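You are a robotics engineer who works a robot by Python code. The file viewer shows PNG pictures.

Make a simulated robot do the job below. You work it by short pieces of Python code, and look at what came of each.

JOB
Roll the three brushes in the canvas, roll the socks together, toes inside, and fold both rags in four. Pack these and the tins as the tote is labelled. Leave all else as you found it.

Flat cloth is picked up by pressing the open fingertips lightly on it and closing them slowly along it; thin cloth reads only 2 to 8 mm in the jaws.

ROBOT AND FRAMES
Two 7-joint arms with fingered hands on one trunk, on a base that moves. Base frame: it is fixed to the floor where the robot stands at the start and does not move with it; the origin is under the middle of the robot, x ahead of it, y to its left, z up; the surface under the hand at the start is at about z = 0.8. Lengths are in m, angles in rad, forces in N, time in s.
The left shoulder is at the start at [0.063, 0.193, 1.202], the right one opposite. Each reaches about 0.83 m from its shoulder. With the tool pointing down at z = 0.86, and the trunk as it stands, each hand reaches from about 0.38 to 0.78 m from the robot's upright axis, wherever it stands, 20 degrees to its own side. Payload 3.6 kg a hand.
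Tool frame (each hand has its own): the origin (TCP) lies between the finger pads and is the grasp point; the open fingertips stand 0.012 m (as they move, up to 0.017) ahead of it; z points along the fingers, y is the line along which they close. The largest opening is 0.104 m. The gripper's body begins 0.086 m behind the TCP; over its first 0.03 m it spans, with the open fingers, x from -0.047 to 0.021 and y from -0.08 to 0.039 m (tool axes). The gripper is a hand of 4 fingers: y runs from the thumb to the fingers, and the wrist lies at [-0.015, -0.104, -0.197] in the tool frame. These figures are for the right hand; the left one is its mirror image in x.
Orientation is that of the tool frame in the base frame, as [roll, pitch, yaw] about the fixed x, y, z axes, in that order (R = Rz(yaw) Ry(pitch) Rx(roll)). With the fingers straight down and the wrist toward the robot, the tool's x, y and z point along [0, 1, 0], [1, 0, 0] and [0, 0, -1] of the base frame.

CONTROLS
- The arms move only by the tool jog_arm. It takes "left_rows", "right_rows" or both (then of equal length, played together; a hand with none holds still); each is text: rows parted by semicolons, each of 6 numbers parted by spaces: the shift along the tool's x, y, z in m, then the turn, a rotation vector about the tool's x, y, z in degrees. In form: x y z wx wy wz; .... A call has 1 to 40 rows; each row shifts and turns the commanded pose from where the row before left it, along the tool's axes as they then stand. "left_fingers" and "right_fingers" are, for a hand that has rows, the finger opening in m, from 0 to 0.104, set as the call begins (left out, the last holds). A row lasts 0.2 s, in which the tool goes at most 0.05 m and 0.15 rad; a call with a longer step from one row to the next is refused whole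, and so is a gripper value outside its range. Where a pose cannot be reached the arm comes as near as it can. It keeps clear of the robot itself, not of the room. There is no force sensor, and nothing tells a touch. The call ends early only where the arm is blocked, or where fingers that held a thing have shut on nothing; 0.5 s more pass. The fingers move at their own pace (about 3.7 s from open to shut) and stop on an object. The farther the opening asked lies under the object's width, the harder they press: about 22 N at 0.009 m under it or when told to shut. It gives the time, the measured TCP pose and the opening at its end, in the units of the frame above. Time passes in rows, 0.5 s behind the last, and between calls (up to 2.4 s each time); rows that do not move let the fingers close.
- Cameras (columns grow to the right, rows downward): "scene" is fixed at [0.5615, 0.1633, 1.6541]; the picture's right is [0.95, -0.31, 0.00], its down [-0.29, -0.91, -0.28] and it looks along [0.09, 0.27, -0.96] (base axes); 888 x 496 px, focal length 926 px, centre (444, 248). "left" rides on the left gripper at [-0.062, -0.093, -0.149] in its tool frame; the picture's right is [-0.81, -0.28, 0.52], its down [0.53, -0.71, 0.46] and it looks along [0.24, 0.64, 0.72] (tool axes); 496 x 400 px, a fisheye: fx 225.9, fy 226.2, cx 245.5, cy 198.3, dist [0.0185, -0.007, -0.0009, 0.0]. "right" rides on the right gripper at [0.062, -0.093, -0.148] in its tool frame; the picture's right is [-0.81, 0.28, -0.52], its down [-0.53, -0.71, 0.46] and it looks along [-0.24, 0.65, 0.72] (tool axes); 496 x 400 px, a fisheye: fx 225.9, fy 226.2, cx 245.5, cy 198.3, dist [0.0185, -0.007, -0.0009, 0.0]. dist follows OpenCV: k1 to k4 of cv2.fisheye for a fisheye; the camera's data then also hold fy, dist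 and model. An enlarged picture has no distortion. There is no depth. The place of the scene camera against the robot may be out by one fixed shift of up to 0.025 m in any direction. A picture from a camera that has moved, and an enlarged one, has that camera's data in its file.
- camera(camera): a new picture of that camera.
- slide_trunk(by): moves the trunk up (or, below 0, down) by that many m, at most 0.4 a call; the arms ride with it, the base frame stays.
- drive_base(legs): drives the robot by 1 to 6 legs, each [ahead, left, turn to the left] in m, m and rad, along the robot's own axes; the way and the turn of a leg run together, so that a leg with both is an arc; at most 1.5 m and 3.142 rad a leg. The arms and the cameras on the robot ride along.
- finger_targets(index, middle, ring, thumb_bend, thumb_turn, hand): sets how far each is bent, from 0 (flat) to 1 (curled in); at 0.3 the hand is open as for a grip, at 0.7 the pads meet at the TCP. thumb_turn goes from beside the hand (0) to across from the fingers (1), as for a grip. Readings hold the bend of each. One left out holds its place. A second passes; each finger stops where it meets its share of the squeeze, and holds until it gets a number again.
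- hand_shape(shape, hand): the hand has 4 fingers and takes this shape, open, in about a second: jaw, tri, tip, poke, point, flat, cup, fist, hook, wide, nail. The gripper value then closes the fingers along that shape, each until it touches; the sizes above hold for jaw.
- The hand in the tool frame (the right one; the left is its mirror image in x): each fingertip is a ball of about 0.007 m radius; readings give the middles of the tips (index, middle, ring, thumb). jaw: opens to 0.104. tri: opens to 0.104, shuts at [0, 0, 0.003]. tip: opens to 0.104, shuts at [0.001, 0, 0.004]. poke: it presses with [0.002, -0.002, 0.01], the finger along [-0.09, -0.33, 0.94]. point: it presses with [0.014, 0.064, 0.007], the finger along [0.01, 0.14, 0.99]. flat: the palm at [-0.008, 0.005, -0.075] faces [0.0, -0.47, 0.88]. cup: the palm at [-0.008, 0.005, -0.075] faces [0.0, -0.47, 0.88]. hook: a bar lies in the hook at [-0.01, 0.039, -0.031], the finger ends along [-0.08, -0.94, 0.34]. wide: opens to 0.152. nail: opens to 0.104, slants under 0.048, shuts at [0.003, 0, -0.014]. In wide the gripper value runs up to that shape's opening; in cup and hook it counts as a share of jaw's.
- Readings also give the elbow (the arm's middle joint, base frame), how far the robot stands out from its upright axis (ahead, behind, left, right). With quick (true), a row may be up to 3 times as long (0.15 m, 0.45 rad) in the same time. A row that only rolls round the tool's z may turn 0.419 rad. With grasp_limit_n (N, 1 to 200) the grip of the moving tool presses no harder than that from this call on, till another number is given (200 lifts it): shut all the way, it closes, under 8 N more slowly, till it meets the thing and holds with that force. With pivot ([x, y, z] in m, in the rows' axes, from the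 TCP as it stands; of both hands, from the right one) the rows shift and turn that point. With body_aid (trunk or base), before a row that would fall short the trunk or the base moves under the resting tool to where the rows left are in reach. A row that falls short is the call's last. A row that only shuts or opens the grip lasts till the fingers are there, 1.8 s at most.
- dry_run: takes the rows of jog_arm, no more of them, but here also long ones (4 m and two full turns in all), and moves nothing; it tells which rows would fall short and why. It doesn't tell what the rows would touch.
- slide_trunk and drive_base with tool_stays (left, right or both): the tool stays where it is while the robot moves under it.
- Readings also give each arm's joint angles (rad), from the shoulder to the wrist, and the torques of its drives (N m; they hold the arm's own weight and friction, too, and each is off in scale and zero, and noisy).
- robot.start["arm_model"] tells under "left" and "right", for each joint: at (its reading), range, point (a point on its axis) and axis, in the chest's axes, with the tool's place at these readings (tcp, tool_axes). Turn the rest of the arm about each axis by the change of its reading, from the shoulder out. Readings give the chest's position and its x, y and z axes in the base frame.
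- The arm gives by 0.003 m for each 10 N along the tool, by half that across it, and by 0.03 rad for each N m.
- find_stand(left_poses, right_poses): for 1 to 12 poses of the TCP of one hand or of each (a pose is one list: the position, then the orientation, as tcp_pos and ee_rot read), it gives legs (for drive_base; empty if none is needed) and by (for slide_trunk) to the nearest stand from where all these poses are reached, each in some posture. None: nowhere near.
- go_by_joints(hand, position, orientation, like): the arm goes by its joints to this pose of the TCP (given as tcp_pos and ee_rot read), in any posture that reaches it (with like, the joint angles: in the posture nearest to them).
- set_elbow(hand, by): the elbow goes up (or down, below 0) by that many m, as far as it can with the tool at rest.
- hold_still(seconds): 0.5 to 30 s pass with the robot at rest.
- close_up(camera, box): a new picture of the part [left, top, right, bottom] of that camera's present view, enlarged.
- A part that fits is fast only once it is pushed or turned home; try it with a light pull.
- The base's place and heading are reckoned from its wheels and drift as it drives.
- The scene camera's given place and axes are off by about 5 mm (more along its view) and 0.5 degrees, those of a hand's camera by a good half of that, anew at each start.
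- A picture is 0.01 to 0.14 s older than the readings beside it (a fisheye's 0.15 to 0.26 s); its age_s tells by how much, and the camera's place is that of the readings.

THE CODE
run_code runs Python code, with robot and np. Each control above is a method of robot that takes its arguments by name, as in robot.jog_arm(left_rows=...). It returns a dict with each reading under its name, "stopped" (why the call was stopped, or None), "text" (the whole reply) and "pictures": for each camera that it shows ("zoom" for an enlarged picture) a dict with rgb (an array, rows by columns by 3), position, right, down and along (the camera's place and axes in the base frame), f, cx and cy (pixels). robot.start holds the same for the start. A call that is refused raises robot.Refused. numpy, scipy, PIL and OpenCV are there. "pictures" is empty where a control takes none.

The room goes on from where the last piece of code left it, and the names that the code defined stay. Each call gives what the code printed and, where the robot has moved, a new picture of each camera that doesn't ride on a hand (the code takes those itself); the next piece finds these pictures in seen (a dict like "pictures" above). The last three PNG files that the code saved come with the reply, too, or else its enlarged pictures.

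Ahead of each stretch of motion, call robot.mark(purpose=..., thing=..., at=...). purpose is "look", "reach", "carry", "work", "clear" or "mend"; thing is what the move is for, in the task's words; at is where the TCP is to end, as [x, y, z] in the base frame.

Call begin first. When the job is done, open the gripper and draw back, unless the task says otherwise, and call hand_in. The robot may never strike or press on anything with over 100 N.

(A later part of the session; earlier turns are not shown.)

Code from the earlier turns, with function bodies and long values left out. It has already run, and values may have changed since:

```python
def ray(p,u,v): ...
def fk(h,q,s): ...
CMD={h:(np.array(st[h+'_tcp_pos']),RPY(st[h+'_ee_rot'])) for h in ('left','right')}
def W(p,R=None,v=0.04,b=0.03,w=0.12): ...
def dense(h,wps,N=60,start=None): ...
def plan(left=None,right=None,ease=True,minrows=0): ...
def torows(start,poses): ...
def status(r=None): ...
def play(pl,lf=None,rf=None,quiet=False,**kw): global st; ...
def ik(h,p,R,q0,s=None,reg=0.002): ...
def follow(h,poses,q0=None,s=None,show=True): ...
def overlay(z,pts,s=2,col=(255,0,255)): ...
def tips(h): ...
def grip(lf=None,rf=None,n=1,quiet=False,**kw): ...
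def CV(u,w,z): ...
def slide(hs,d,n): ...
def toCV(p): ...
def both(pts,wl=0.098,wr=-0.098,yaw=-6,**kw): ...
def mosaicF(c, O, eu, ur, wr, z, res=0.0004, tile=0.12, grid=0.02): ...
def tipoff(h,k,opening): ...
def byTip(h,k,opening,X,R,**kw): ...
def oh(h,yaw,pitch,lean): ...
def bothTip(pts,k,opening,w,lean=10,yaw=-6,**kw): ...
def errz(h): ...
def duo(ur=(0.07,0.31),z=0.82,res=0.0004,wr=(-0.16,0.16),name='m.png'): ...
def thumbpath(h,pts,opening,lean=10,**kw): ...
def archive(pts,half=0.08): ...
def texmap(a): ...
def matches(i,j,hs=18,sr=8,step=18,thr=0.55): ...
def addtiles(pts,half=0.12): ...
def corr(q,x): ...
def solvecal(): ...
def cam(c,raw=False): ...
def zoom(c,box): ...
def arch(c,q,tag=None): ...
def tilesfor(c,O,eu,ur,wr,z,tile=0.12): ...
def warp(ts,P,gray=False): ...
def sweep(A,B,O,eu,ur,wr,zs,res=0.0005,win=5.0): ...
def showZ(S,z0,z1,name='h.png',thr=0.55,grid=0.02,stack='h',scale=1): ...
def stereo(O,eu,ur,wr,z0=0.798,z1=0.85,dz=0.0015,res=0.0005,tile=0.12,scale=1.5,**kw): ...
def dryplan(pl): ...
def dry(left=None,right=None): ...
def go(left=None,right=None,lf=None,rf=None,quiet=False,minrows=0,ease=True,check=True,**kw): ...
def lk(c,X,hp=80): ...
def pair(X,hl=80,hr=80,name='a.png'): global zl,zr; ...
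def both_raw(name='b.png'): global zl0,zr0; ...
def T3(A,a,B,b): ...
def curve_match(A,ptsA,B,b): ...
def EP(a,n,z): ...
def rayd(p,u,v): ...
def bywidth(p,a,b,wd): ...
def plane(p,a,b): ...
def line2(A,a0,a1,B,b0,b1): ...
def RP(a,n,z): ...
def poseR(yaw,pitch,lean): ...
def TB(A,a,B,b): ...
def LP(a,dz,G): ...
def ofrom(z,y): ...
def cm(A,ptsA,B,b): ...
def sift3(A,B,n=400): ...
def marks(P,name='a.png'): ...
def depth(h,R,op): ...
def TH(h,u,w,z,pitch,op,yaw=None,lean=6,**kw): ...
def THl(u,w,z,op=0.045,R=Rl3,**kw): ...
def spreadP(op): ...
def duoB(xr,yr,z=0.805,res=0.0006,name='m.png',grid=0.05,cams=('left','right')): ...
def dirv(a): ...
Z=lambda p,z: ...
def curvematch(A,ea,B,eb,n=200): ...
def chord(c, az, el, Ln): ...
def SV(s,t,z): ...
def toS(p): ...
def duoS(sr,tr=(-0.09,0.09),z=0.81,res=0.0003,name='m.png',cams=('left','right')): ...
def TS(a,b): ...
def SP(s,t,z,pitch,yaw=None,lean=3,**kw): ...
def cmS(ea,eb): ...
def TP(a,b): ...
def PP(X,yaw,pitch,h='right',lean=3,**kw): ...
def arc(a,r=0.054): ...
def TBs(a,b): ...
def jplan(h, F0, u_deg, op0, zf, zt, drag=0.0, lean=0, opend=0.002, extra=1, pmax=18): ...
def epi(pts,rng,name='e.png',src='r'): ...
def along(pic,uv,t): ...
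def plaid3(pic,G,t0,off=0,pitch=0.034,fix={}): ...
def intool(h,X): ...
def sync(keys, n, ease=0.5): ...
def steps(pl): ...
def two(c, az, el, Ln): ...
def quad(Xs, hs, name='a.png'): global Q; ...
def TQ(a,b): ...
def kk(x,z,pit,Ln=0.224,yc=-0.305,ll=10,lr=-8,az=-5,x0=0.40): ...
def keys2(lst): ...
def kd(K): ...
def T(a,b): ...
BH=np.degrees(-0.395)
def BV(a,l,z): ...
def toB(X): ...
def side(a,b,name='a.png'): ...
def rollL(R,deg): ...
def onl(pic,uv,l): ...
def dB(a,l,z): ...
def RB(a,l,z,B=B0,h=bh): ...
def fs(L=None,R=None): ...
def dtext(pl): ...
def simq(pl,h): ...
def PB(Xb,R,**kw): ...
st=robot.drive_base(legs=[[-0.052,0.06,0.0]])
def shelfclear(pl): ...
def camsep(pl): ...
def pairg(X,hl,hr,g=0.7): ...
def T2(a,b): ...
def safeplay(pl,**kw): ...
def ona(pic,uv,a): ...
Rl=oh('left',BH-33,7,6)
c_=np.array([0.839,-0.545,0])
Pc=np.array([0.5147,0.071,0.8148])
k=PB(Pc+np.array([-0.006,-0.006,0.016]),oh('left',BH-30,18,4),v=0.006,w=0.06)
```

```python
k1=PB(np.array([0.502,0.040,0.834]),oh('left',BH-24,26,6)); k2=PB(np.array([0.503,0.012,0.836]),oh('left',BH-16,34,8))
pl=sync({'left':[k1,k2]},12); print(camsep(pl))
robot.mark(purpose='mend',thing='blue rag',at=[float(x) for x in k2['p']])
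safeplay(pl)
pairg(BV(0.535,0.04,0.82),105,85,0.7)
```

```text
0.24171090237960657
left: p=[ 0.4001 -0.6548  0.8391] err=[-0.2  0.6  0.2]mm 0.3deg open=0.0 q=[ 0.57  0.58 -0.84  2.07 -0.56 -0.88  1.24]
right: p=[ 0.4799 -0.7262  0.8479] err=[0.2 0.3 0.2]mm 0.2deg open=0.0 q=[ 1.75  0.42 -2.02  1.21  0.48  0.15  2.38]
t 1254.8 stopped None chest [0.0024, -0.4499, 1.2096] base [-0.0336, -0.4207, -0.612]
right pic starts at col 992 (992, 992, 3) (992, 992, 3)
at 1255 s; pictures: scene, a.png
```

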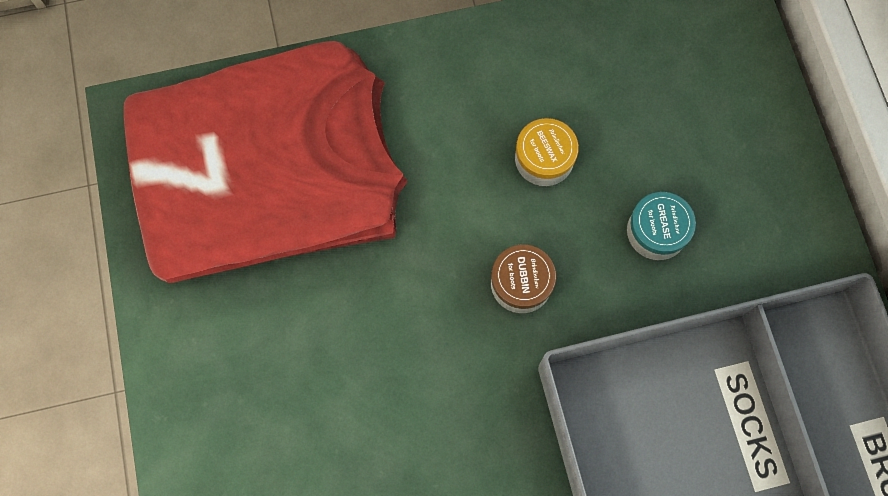

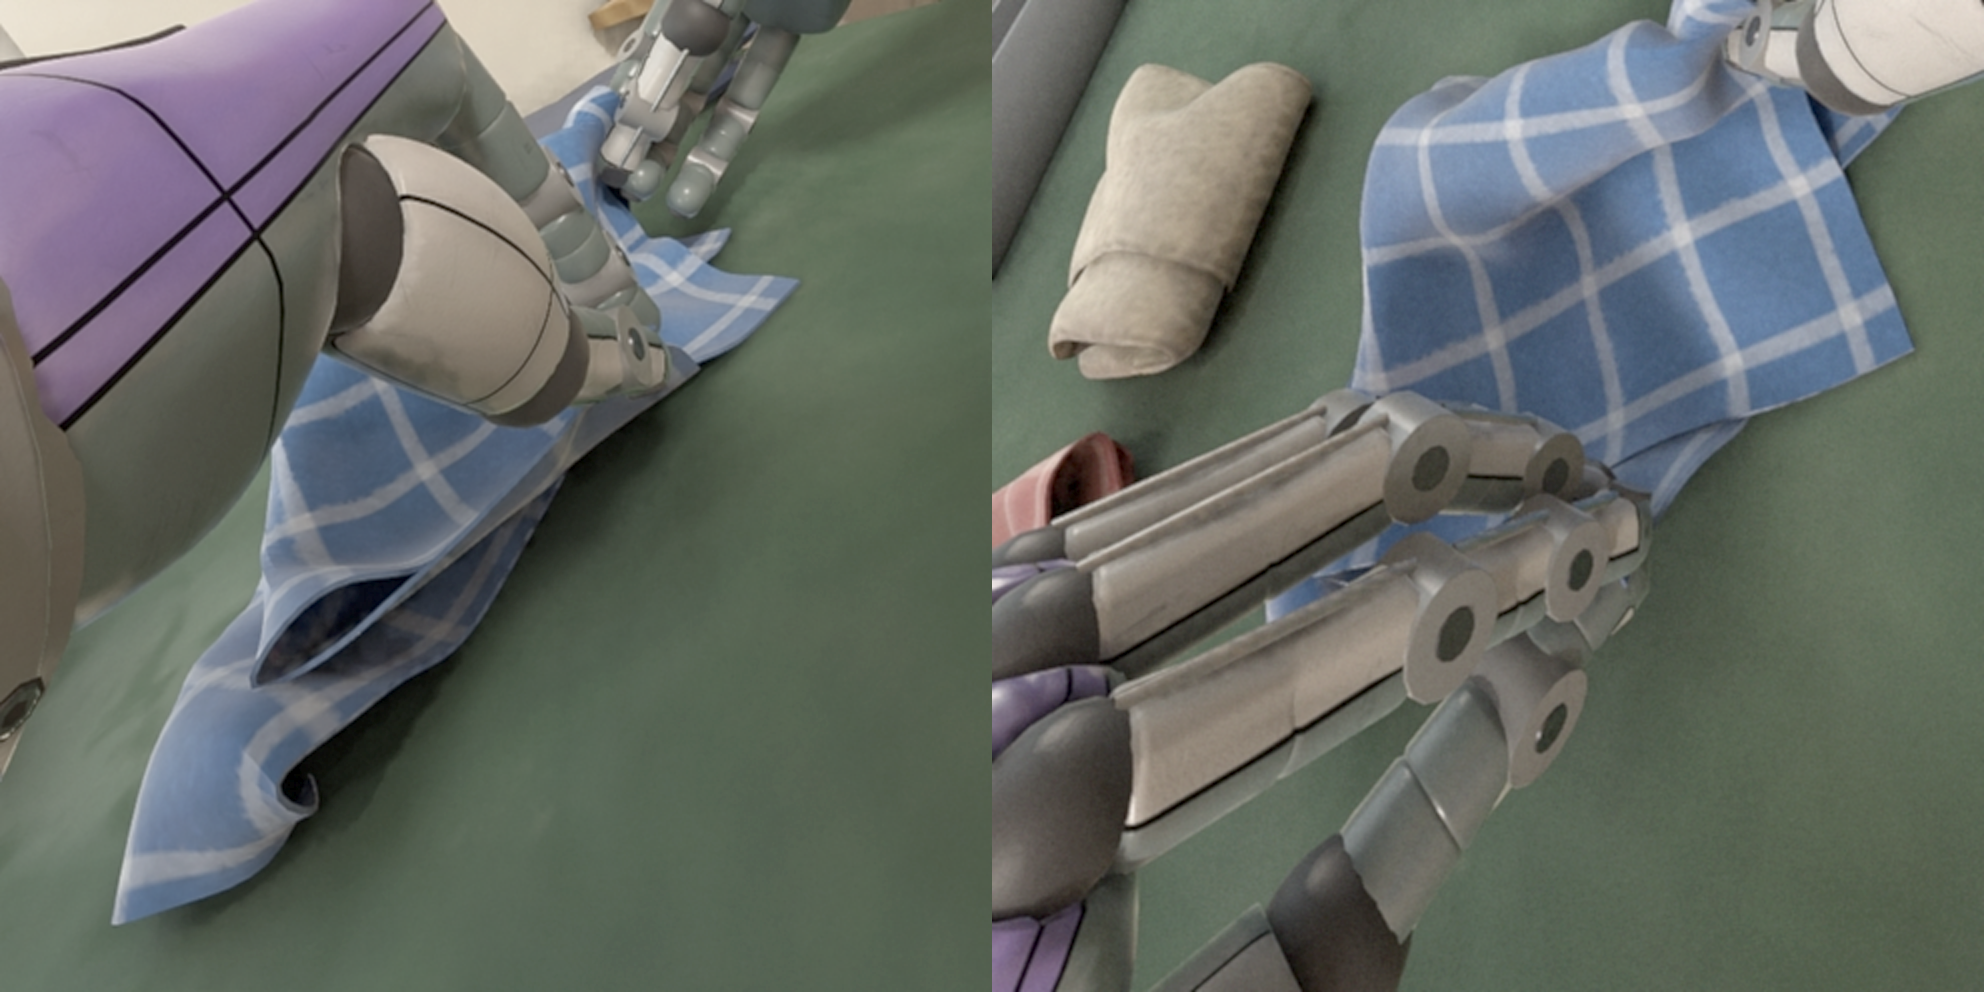

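```python
status()
both_raw()
```

```text
left: p=[ 0.4001 -0.6548  0.8391] err=[-0.2  0.6  0.2]mm 0.3deg open=0.0 q=[ 0.57  0.58 -0.84  2.07 -0.56 -0.88  1.24]
right: p=[ 0.4799 -0.7262  0.8479] err=[0.2 0.3 0.2]mm 0.2deg open=0.0 q=[ 1.75  0.42 -2.02  1.21  0.48  0.15  2.38]
t 1254.8 stopped None chest [0.0024, -0.4499, 1.2096] base [-0.0336, -0.4207, -0.612]
at 1255 s; pictures: b.png
```

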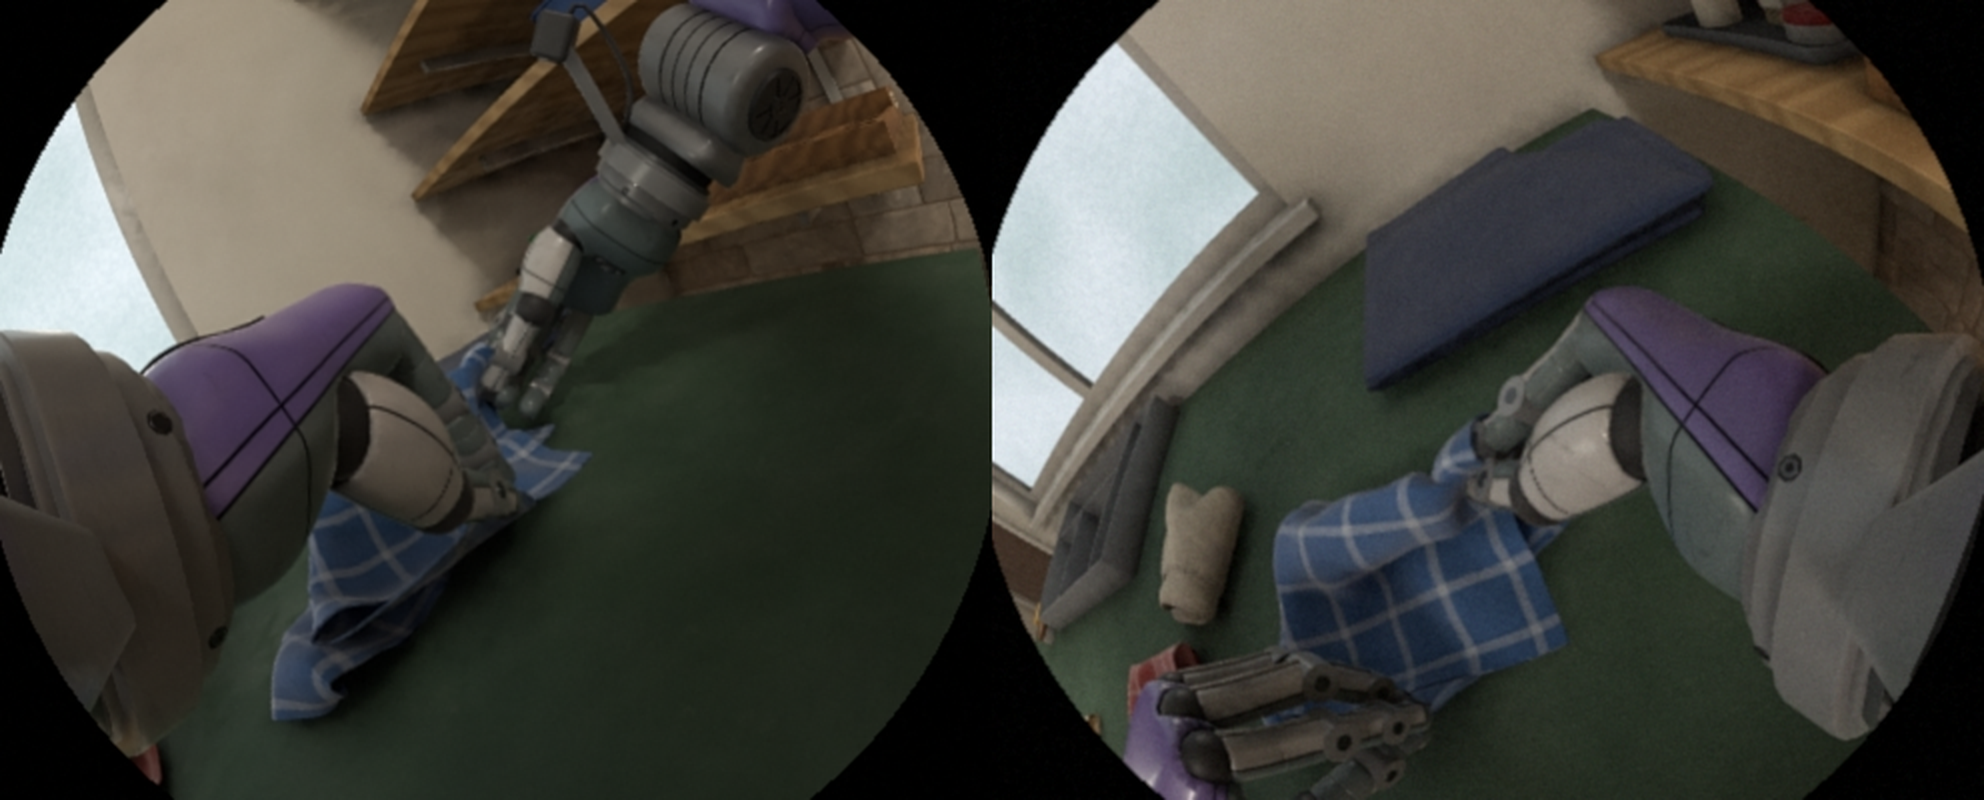

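```python
pairg(BV(0.55,0.03,0.82),95,95,0.7)
```

```text
right pic starts at col 992 (992, 992, 3) (992, 992, 3)
at 1255 s; pictures: a.png
```

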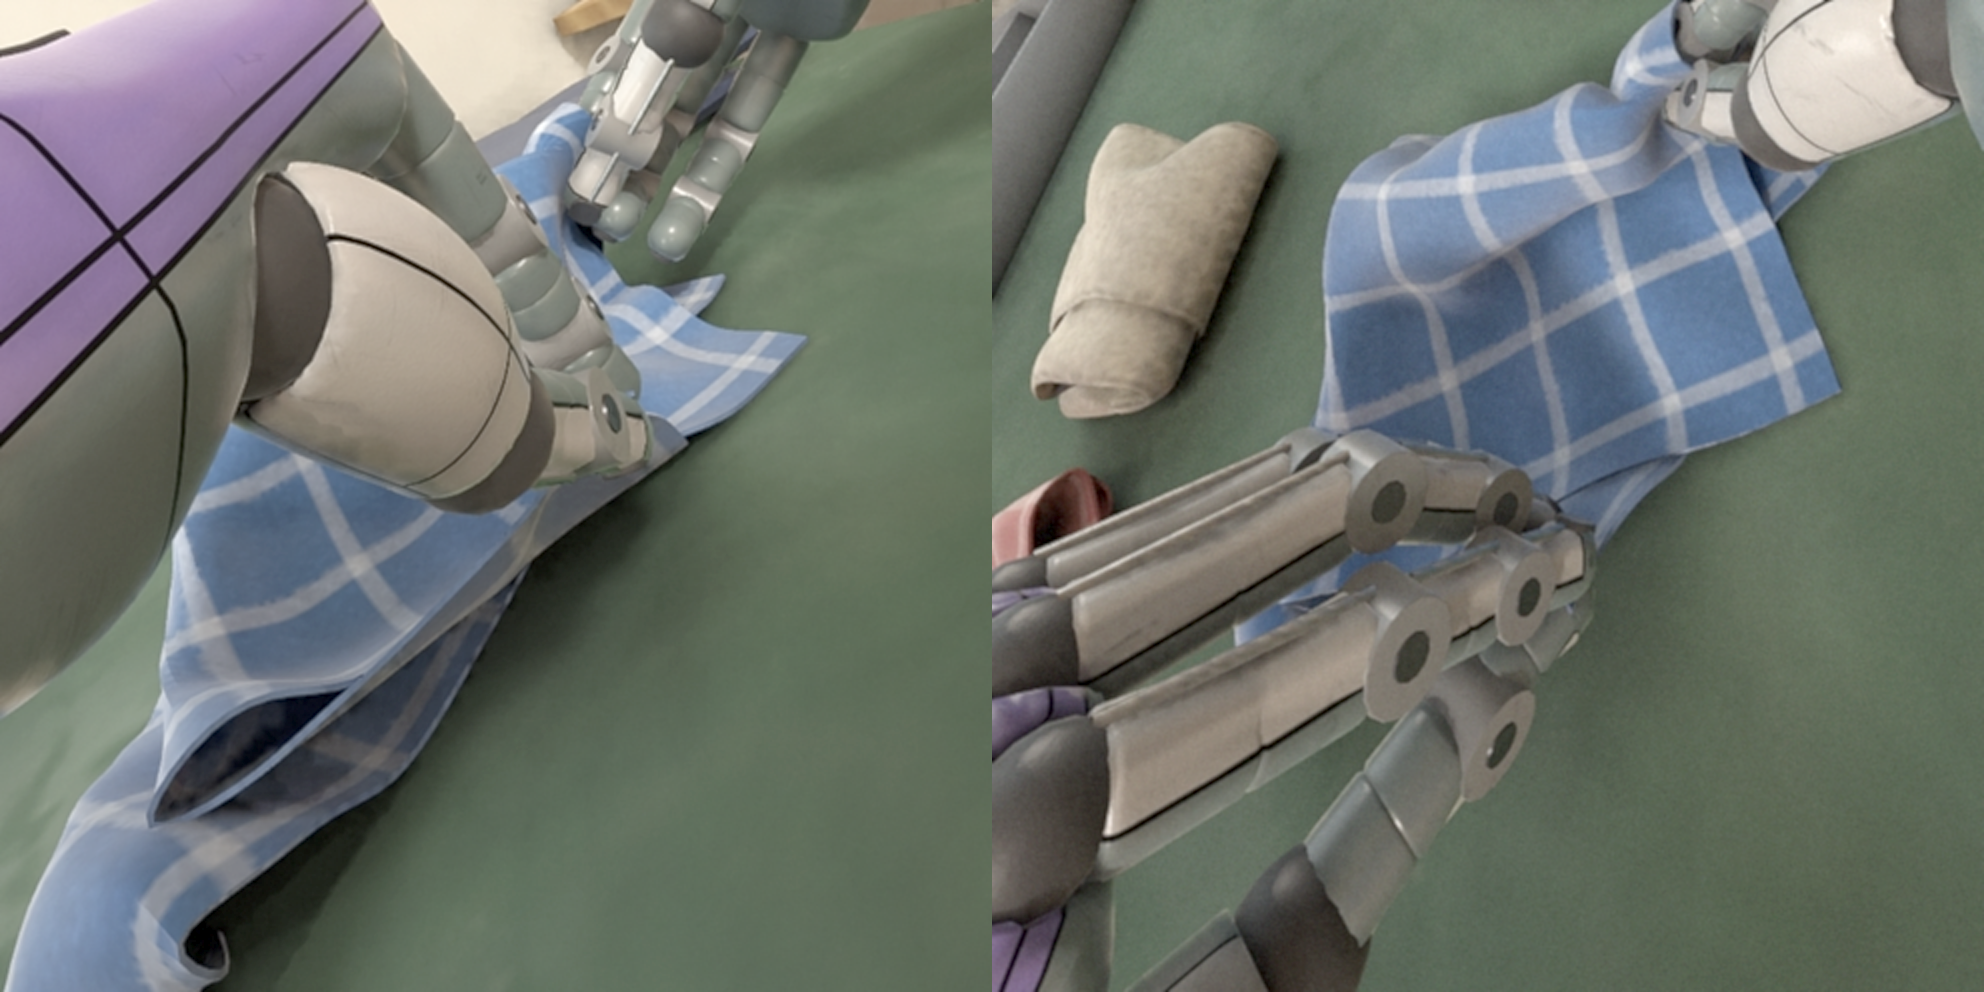

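```python
DO=np.array([-0.0336,-0.4207]); DH=np.degrees(-0.612)
def DV(a,l,z):
    c,s=np.cos(np.radians(DH)),np.sin(np.radians(DH)); return np.array([DO[0]+c*a-s*l,DO[1]+s*a+c*l,z])
def toD(X):
    c,s=np.cos(np.radians(DH)),np.sin(np.radians(DH)); d=np.array(X[:2])-DO
    return np.round([c*d[0]+s*d[1],-s*d[0]+c*d[1],X[2]],4)
def PD(Xd,R,**kw): return W(DV(*Xd)-R@np.array([0,0,0.0035]),R,**kw)
print(toD(CMD['left'][0]),toD(CMD['right'][0]))
pr,Rr=CMD['right']; plf,Rl=CMD['left']
Rw=oh('right',DH+5,10,65)
R1=[W(pr-0.035*Rr[:,2],Rr),PD((0.55,-0.06,0.92),Rw),PD((0.50,-0.04,0.97),Rw)]
L1=[W(plf,Rl),PD((0.50,0.12,0.95),oh('left',DH-5,28,25)),PD((0.52,0.18,1.23),oh('left',DH-5,25,45))]
pl=sync({'left':L1,'right':R1},22)
print(dtext(pl)); print(steps(pl)); print(shelfclear(pl)); print(camsep(pl))
```

```text
[0.49   0.0572 0.8389] [0.5958 0.0446 0.8477]
['every row is in reach']
left max step 0.0401 max rot 0.057
right max step 0.0239 max rot 0.066
dist [0.108 0.11  0.111 0.113 0.115 0.117 0.119 0.122 0.124 0.129 0.14  0.158 0.178 0.196 0.211 0.227 0.246 0.266 0.287 0.308 0.328 0.345]
None
0.09308655670616715
0.24324473034999122
at 1255 s; pictures: scene
```

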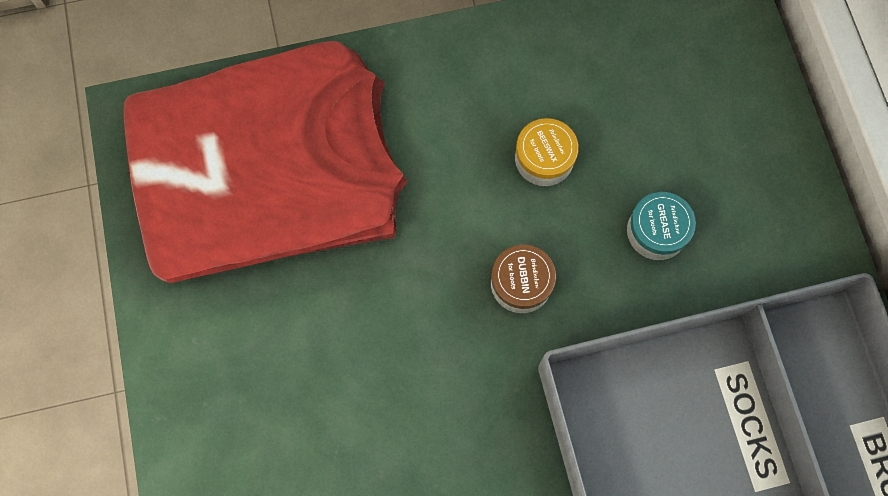

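```python
def shelfrows(pl):
    Q=simq(pl,'right'); out=[]
    for q in Q:
        pts=fk('right',q[:7],st)[2]; m=9
        seg=np.vstack([pts[3]+(pts[5]-pts[3])*t for t in np.linspace(0,1,8)]+[pts[5]+(pts[6]-pts[5])*2])
        for z in (0.864,1.075,1.265):
            for x in np.linspace(0.21,0.6,14):
                m=min(m,np.linalg.norm(seg-np.array([x,-0.957-(x-0.227)*0.11,z]),axis=1).min())
        out.append(m)
    return np.round(out,3)
print(shelfrows(pl))
Rw=oh('right',DH+10,10,60)
R1=[W(pr-0.025*Rr[:,2],Rr),PD((0.55,0.0,0.91),Rw),PD((0.48,-0.01,0.96),Rw)]
L1=[W(plf,Rl),PD((0.50,0.14,0.95),oh('left',DH-5,28,25)),PD((0.52,0.20,1.23),oh('left',DH-5,25,45))]
pl=sync({'left':L1,'right':R1},22)
print(dtext(pl)); steps(pl); print(shelfrows(pl)); print(simq(pl,'right')[-1].round(2),simq(pl,'left')[-1].round(2))
```

```text
[0.111 0.109 0.108 0.105 0.103 0.1   0.097 0.093 0.093 0.097 0.103 0.112 0.116 0.122 0.118 0.116 0.116 0.118 0.121 0.124 0.128 0.132]
['every row is in reach']
left max step 0.0401 max rot 0.057
right max step 0.0161 max rot 0.067
dist [0.109 0.11  0.112 0.114 0.116 0.117 0.117 0.117 0.116 0.115 0.118 0.129 0.144 0.16  0.178 0.198 0.223 0.249 0.276 0.302 0.327 0.348]
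[0.11  0.109 0.107 0.105 0.103 0.101 0.1   0.099 0.101 0.103 0.108 0.114 0.118 0.123 0.125 0.126 0.128 0.132 0.136 0.141 0.145 0.149]
[ 1.5   0.98 -1.54  2.    0.27 -0.1   2.    0.    0.  ] [ 1.47  1.33 -0.6   1.98  1.79 -0.72  0.58  0.    0.  ]
at 1255 s; pictures: scene
```

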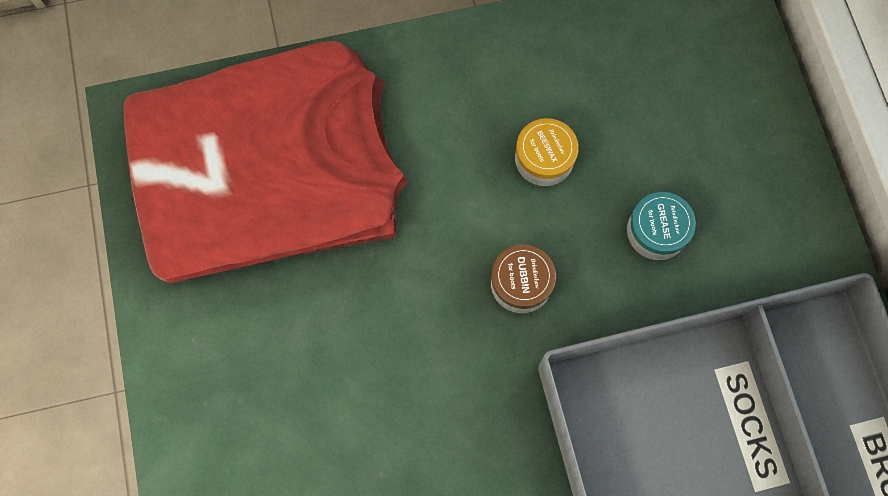

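```python
robot.mark(purpose='mend',thing='blue rag',at=list(map(float,DV(0.52,0.18,1.23))))
L1=[W(plf,Rl),PD((0.50,0.13,0.95),oh('left',DH-5,28,25)),PD((0.52,0.18,1.23),oh('left',DH-5,25,45))]
pl=sync({'left':L1,'right':R1},22)
print(dtext(pl))
safeplay(pl,rf=0.04)
both_raw()
```

```text
['every row is in reach']
left: p=[ 0.4958 -0.5689  1.2327] err=[-0.4  0.6  0.5]mm 0.3deg open=0.0 q=[ 1.51  1.3  -0.64  2.02  1.7  -0.72  0.68]
right: p=[ 0.3517 -0.7071  0.9623] err=[-0.3  0.2  0.6]mm 0.2deg open=0.0407 q=[ 1.5   0.98 -1.54  2.    0.3  -0.1   1.96]
t 1259.9 stopped None chest [0.0023, -0.4497, 1.2105] base [-0.0336, -0.4206, -0.612]
at 1260 s; pictures: scene, b.png
```

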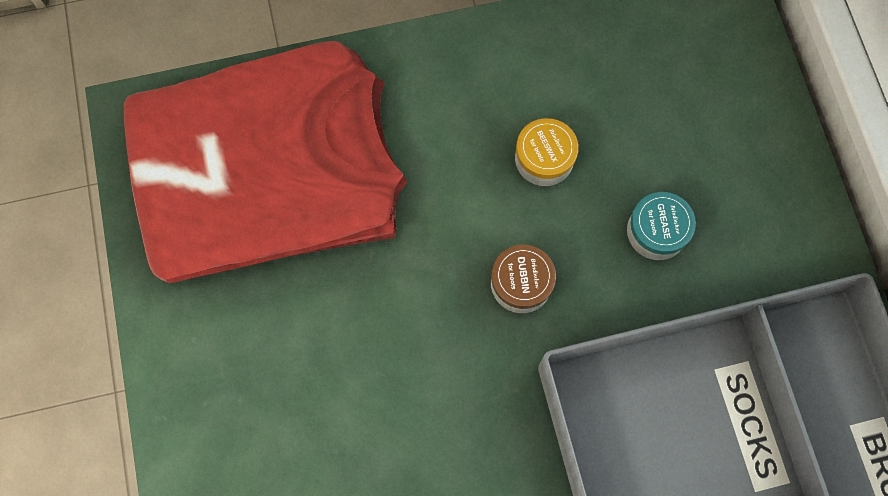

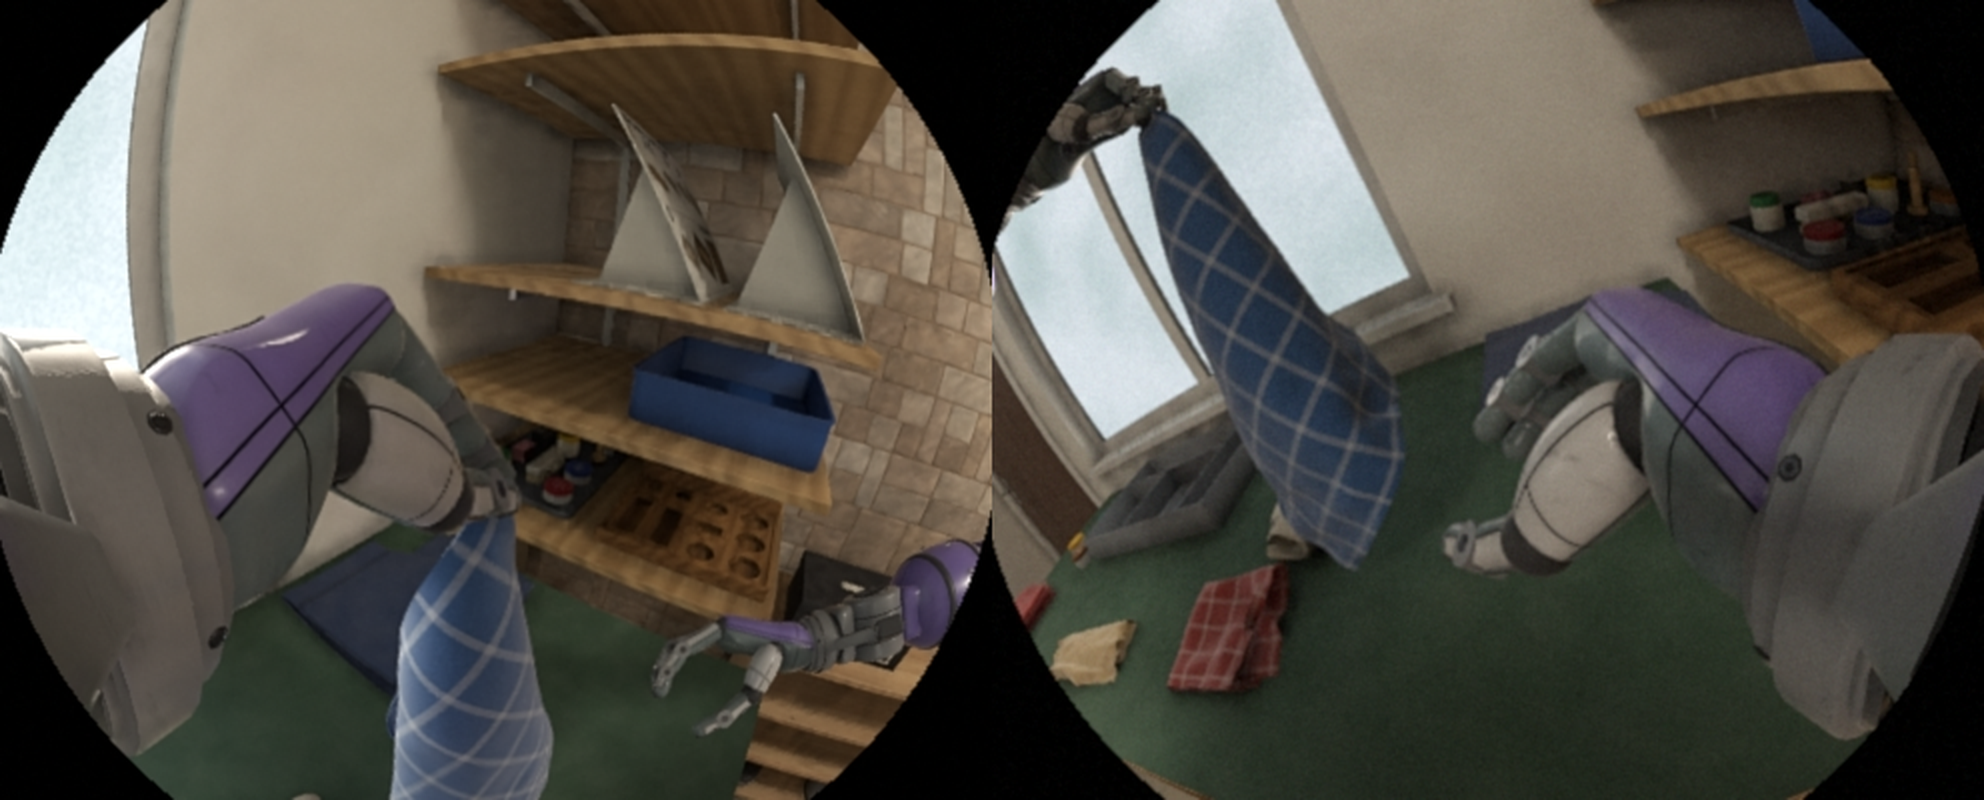

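```python
pairg(DV(0.55,0.18,0.98),85,110,0.6)
```

```text
right pic starts at col 992 (992, 992, 3) (992, 992, 3)
at 1263 s; pictures: a.png
```

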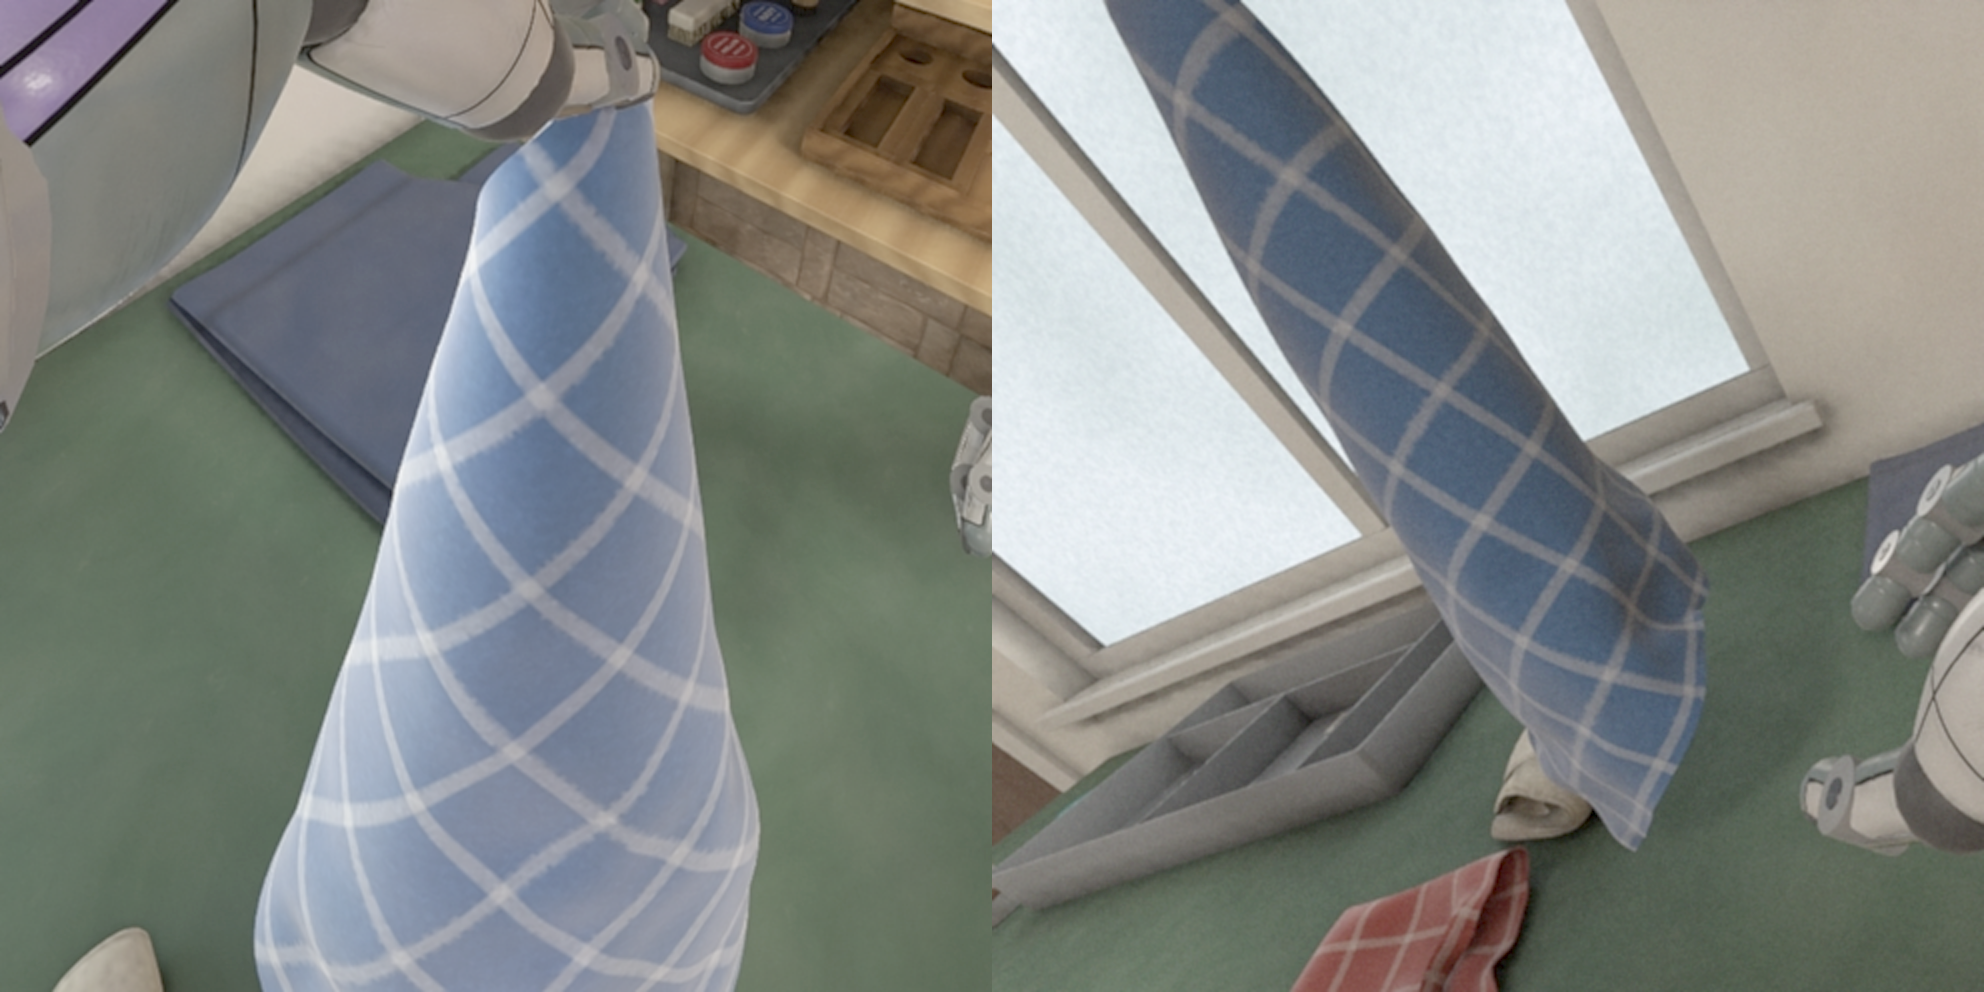

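```python
for yaw,pit,lean in ((-85,30,10),(-85,45,10),(-75,35,20),(-90,50,0),(-95,45,10)):
    L1=[PD((0.52,0.19,1.235),oh('left',DH+yaw,pit,lean))]
    pl=sync({'left':L1},14)
    print(yaw,pit,lean,dtext(pl)); steps(pl); print(simq(pl,'left')[-1].round(2))
```

```text
-85 30 10 ['every row is in reach']
left max step 0.001 max rot 0.112
[ 1.86  0.71 -0.6   1.07  2.18 -1.79 -0.78  0.    0.  ]
-85 45 10 ['every row is in reach']
left max step 0.001 max rot 0.108
[ 1.69  0.73 -0.46  1.11  2.33 -1.68 -0.84  0.    0.  ]
-75 35 20 ['every row is in reach']
left max step 0.001 max rot 0.098
[ 1.78  0.74 -0.55  1.1   2.25 -1.7  -0.66  0.    0.  ]
-90 50 0 ['every row is in reach']
left max step 0.001 max rot 0.111
[ 1.58  0.76 -0.38  1.22  2.36 -1.58 -0.94  0.    0.  ]
-95 45 10 ['every row is in reach']
left max step 0.001 max rot 0.122
[ 1.81  0.61 -0.5   0.85  2.33 -1.91 -0.94  0.    0.  ]
at 1268 s; pictures: scene
```

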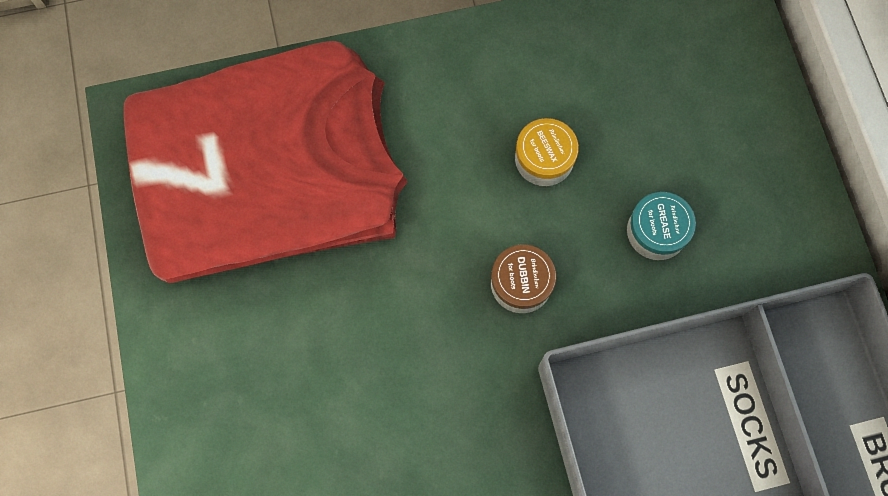

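```python
robot.mark(purpose='mend',thing='blue rag',at=list(map(float,DV(0.52,0.20,1.235))))
pl=sync({'left':[PD((0.52,0.20,1.235),oh('left',DH-85,32,12))]},14)
safeplay(pl)
pairg(DV(0.52,0.16,0.97),85,100,0.6)
```

```text
left: p=[ 0.5079 -0.5546  1.2379] err=[-0.6 -0.1 -0. ]mm 0.3deg open=0.0 q=[ 1.86  0.7  -0.58  1.    2.21 -1.83 -0.79]
right: p=[ 0.3518 -0.707   0.9621] err=[-0.2  0.3  0.4]mm 0.2deg open=0.0407 q=[ 1.5   0.98 -1.54  2.    0.3  -0.1   1.96]
t 1271.1 stopped None chest [0.0024, -0.4499, 1.2098] base [-0.0336, -0.4207, -0.612]
right pic starts at col 992 (992, 992, 3) (992, 992, 3)
at 1272 s; pictures: scene, a.png
```

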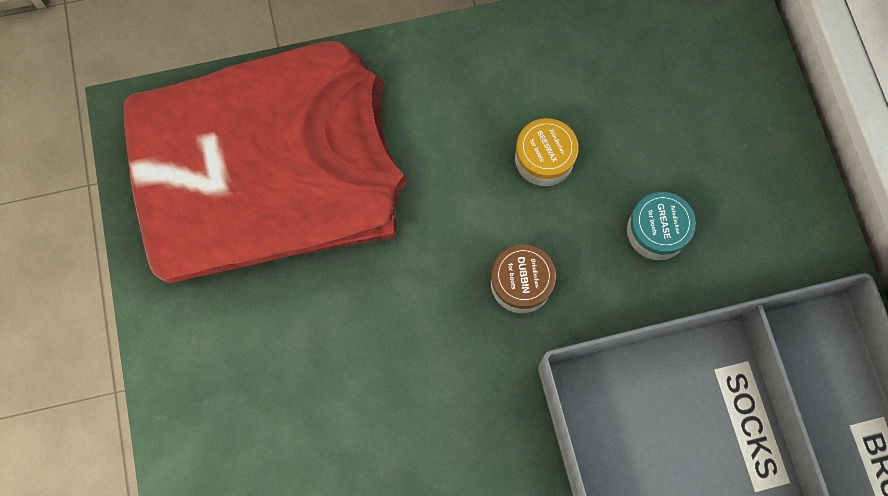

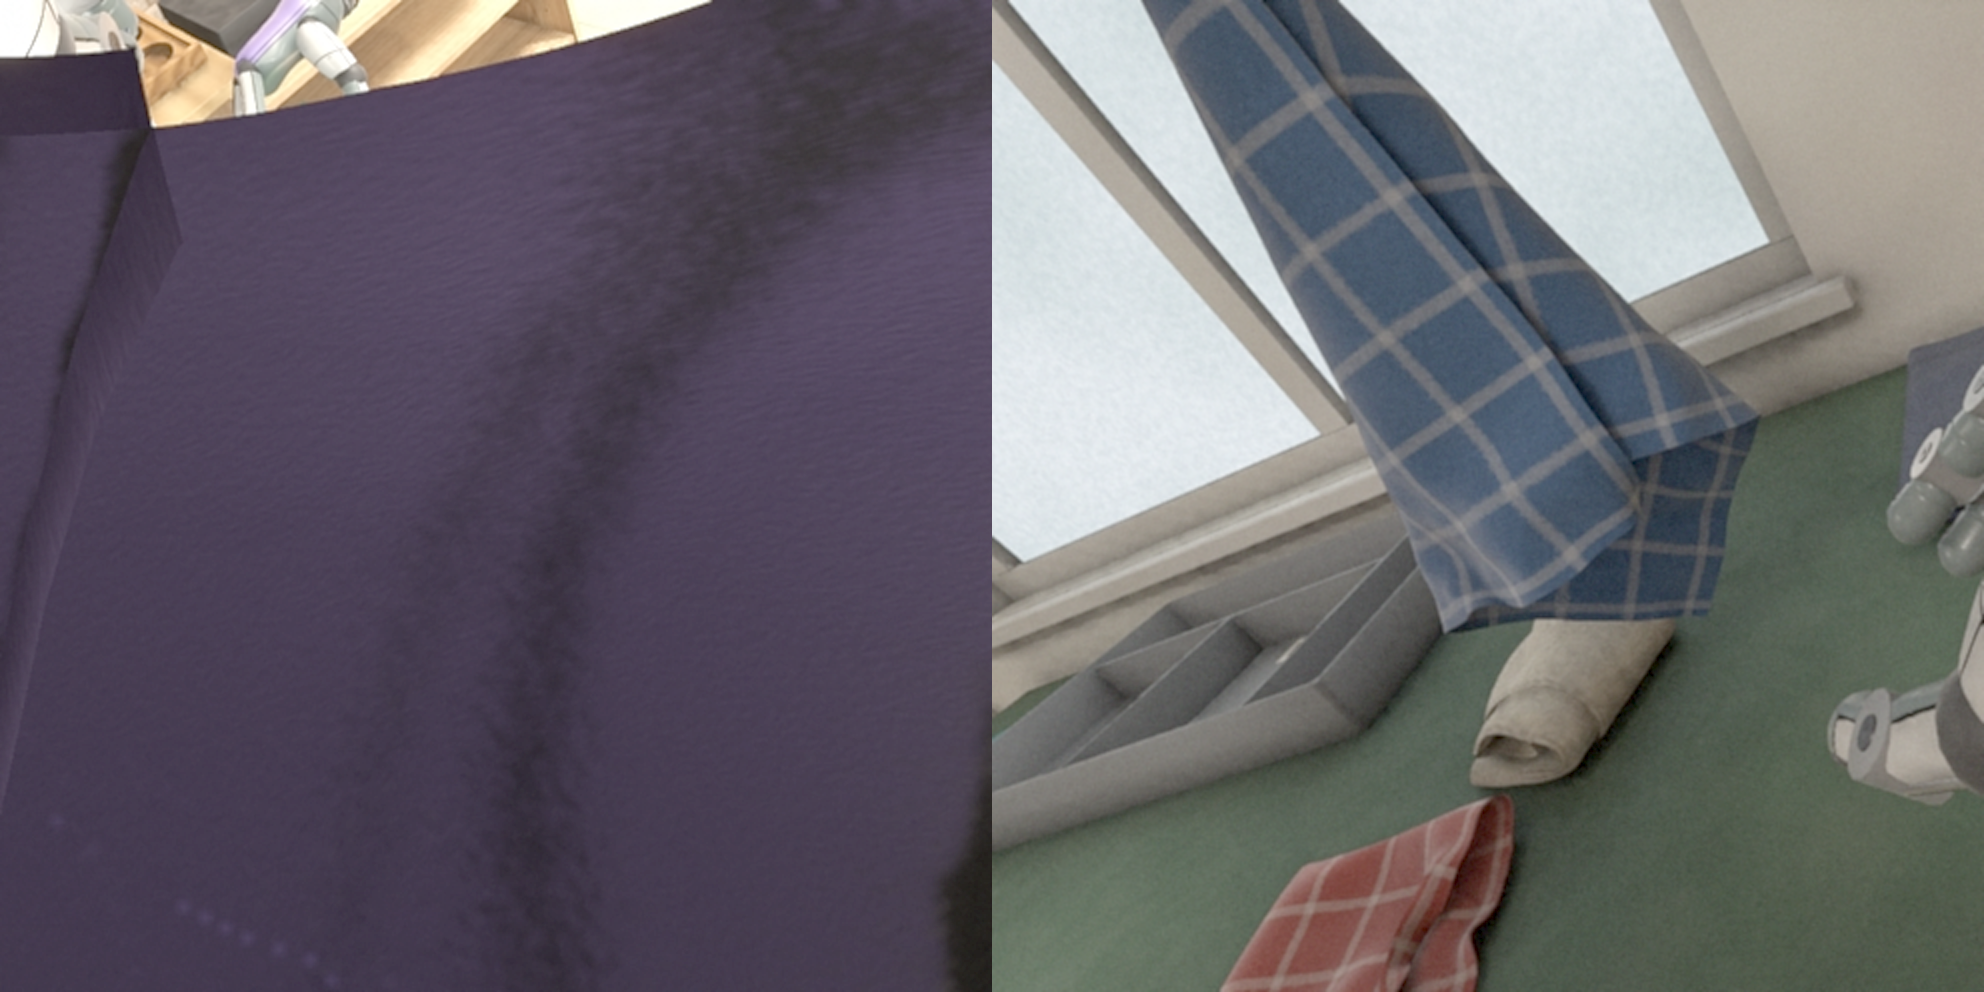

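```python
zr=lk('right',DV(0.52,0.15,0.96),62)
from PIL import Image
im=(255*(zr['rgb']/255.)**0.6).astype(np.uint8); Image.fromarray(im).save('a.png'); print(im.shape)
```

```text
(496, 496, 3)
at 1272 s; pictures: a.png
```

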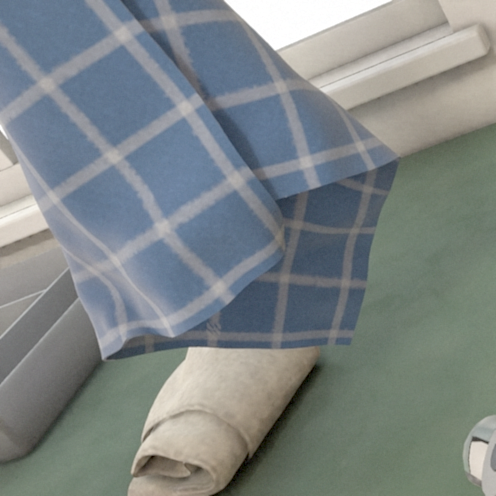

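```python
import cv2
def pnp(z,img,obj):
    K=np.array([[z['f'],0,z['cx']],[0,z['f'],z['cy']],[0,0,1.]])
    obj=np.array([[x,y,0] for x,y in obj],float)*0.035; img=np.array(img,float)
    n,rv,tv,e=cv2.solvePnPGeneric(obj,img,K,None,flags=cv2.SOLVEPNP_IPPE)
    Rc=np.array([z['right'],z['down'],z['along']]).T; out=[]
    for r,t,ee in zip(rv,tv,np.ravel(e)):
        r,t=cv2.solvePnPRefineLM(obj,img,K,None,r,t)
        R=Rc@cv2.Rodrigues(r)[0]; O=z['position']+Rc@t.ravel()
        pp=cv2.projectPoints(obj,r,t,K,None)[0].reshape(-1,2)
        out.append((O,R,np.sqrt(((pp-img)**2).sum(1).mean())))
    return out
def dD(v):
    c,s=np.cos(np.radians(DH)),np.sin(np.radians(DH)); return np.round([c*v[0]+s*v[1],-s*v[0]+c*v[1],v[2]],3)
img=[(279,243),(238,180),(186,107),(122,32),(221,290),(165,228),(112,157),(47,86)]
obj=[(0,0),(1,0),(2,0),(3,0),(0,1),(1,1),(2,1),(3,1)]
A=CMD['left'][0]+CMD['left'][1][:,2]*0.0035
for O,R,e in pnp(zr,img,obj):
    print(toD(O),dD(R[:,0]),dD(R[:,1]),dD(R[:,2]),round(e,1),np.linalg.norm(O-A))
d=ray(zr,284,256); d/=np.linalg.norm(d)
for t in np.arange(0.24,0.36,0.01):
    X=zr['position']+t*d; print(round(t,2),toD(X),round(np.linalg.norm(X-A),3))
```

```text
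[0.5321 0.1742 0.9503] [-0.023  0.038  0.999] [-0.994  0.11  -0.027] [-0.111 -0.993  0.035] 4.0 0.2861161319589283
[0.526  0.1598 0.9527] [0.044 0.214 0.976] [-0.775  0.623 -0.102] [-0.63  -0.752  0.193] 4.2 0.2851652561987317
0.24 [0.4791 0.0707 0.9884] 0.281
0.25 [0.4831 0.0791 0.9847] 0.28
0.26 [0.4871 0.0875 0.9811] 0.28
0.27 [0.4912 0.0959 0.9774] 0.279
0.28 [0.4952 0.1043 0.9738] 0.279
0.29 [0.4992 0.1127 0.9701] 0.28
0.3 [0.5032 0.1211 0.9665] 0.28
0.31 [0.5072 0.1295 0.9628] 0.281
0.32 [0.5112 0.1379 0.9591] 0.283
0.33 [0.5152 0.1463 0.9555] 0.285
0.34 [0.5192 0.1547 0.9518] 0.287
0.35 [0.5232 0.1631 0.9482] 0.289
at 1272 s; pictures: none, as the robot has not moved
```

```python
zrA=zr
Dc=DV(0.529,0.167,0.947)
for yaw,pit,lean in ((50,0,75),(60,0,75),(70,0,75),(60,10,70),(60,-10,80)):
    R=oh('right',DH+yaw,pit,lean)
    pre=Dc+np.array([0,0,0.012])-0.06*R[:,2]
    pl=sync({'right':[W(pre,R),W(Dc+np.array([0,0,0.012])+0.01*R[:,2],R)]},18)
    print(yaw,pit,lean,dtext(pl),dD(R[:,0]),dD(R[:,1]),dD(R[:,2])); print(shelfrows(pl).min(),simq(pl,'right')[-1].round(2))
```

```text
50 0 75 ['right hand would fall short: row 9 (row 9: the arm is stretched; short by 0.01 m and 0.105 rad; another posture of the arm reaches the last pose; with body_aid the robot '] [-0.198  0.166  0.966] [0.643 0.766 0.   ] [-0.74   0.621 -0.259]
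0.092 [ 1.73 -0.15 -2.13  0.32  0.32  1.26  2.6   0.04  0.  ]
60 0 75 ['right hand would fall short: row 7, 8, 9 (row 7: the arm is stretched; short by 0.004 m and 0.017 rad; the last pose is in reach with the trunk moved by -0.1 m; with body'] [-0.224  0.129  0.966] [0.5   0.866 0.   ] [-0.837  0.483 -0.259]
0.089 [ 1.71 -0.21 -2.12  0.19  0.24  1.4   2.61 14.89  0.08]
70 0 75 ['right hand would fall short: row 7, 8, 9, 10, 11, 12, 13, 14, 15, 16, 17, 18 (row 7: the arm is stretched; short by 0.018 m and 0.122 rad; the last pose is in reach with '] [-0.243  0.089  0.966] [0.342 0.94  0.   ] [-0.908  0.33  -0.259]
0.089 [ 1.73 -0.22 -2.11  0.19  0.17  1.47  2.6  30.4   0.17]
60 10 70 ['right hand would fall short: row 8, 9 (row 8: the arm is stretched; short by 0.014 m and 0.105 rad; the last pose is in reach with the trunk moved by -0.05 m; with body_a'] [-0.378  0.03   0.925] [0.492 0.853 0.174] [-0.784  0.521 -0.337]
0.089 [ 1.7  -0.2  -2.08  0.19  0.25  1.39  2.42 12.04  0.07]
60 -10 80 ['right hand would fall short: row 7, 8, 9 (row 7: the arm is stretched; short by 0.007 m and 0.035 rad; the last pose is in reach with the trunk moved by -0.1 m; with body'] [-0.065  0.235  0.97 ] [ 0.492  0.853 -0.174] [-0.868  0.466 -0.171]
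0.09 [ 1.72 -0.21 -2.19  0.19  0.26  1.41  2.81 16.79  0.09]
at 1272 s; pictures: scene
```

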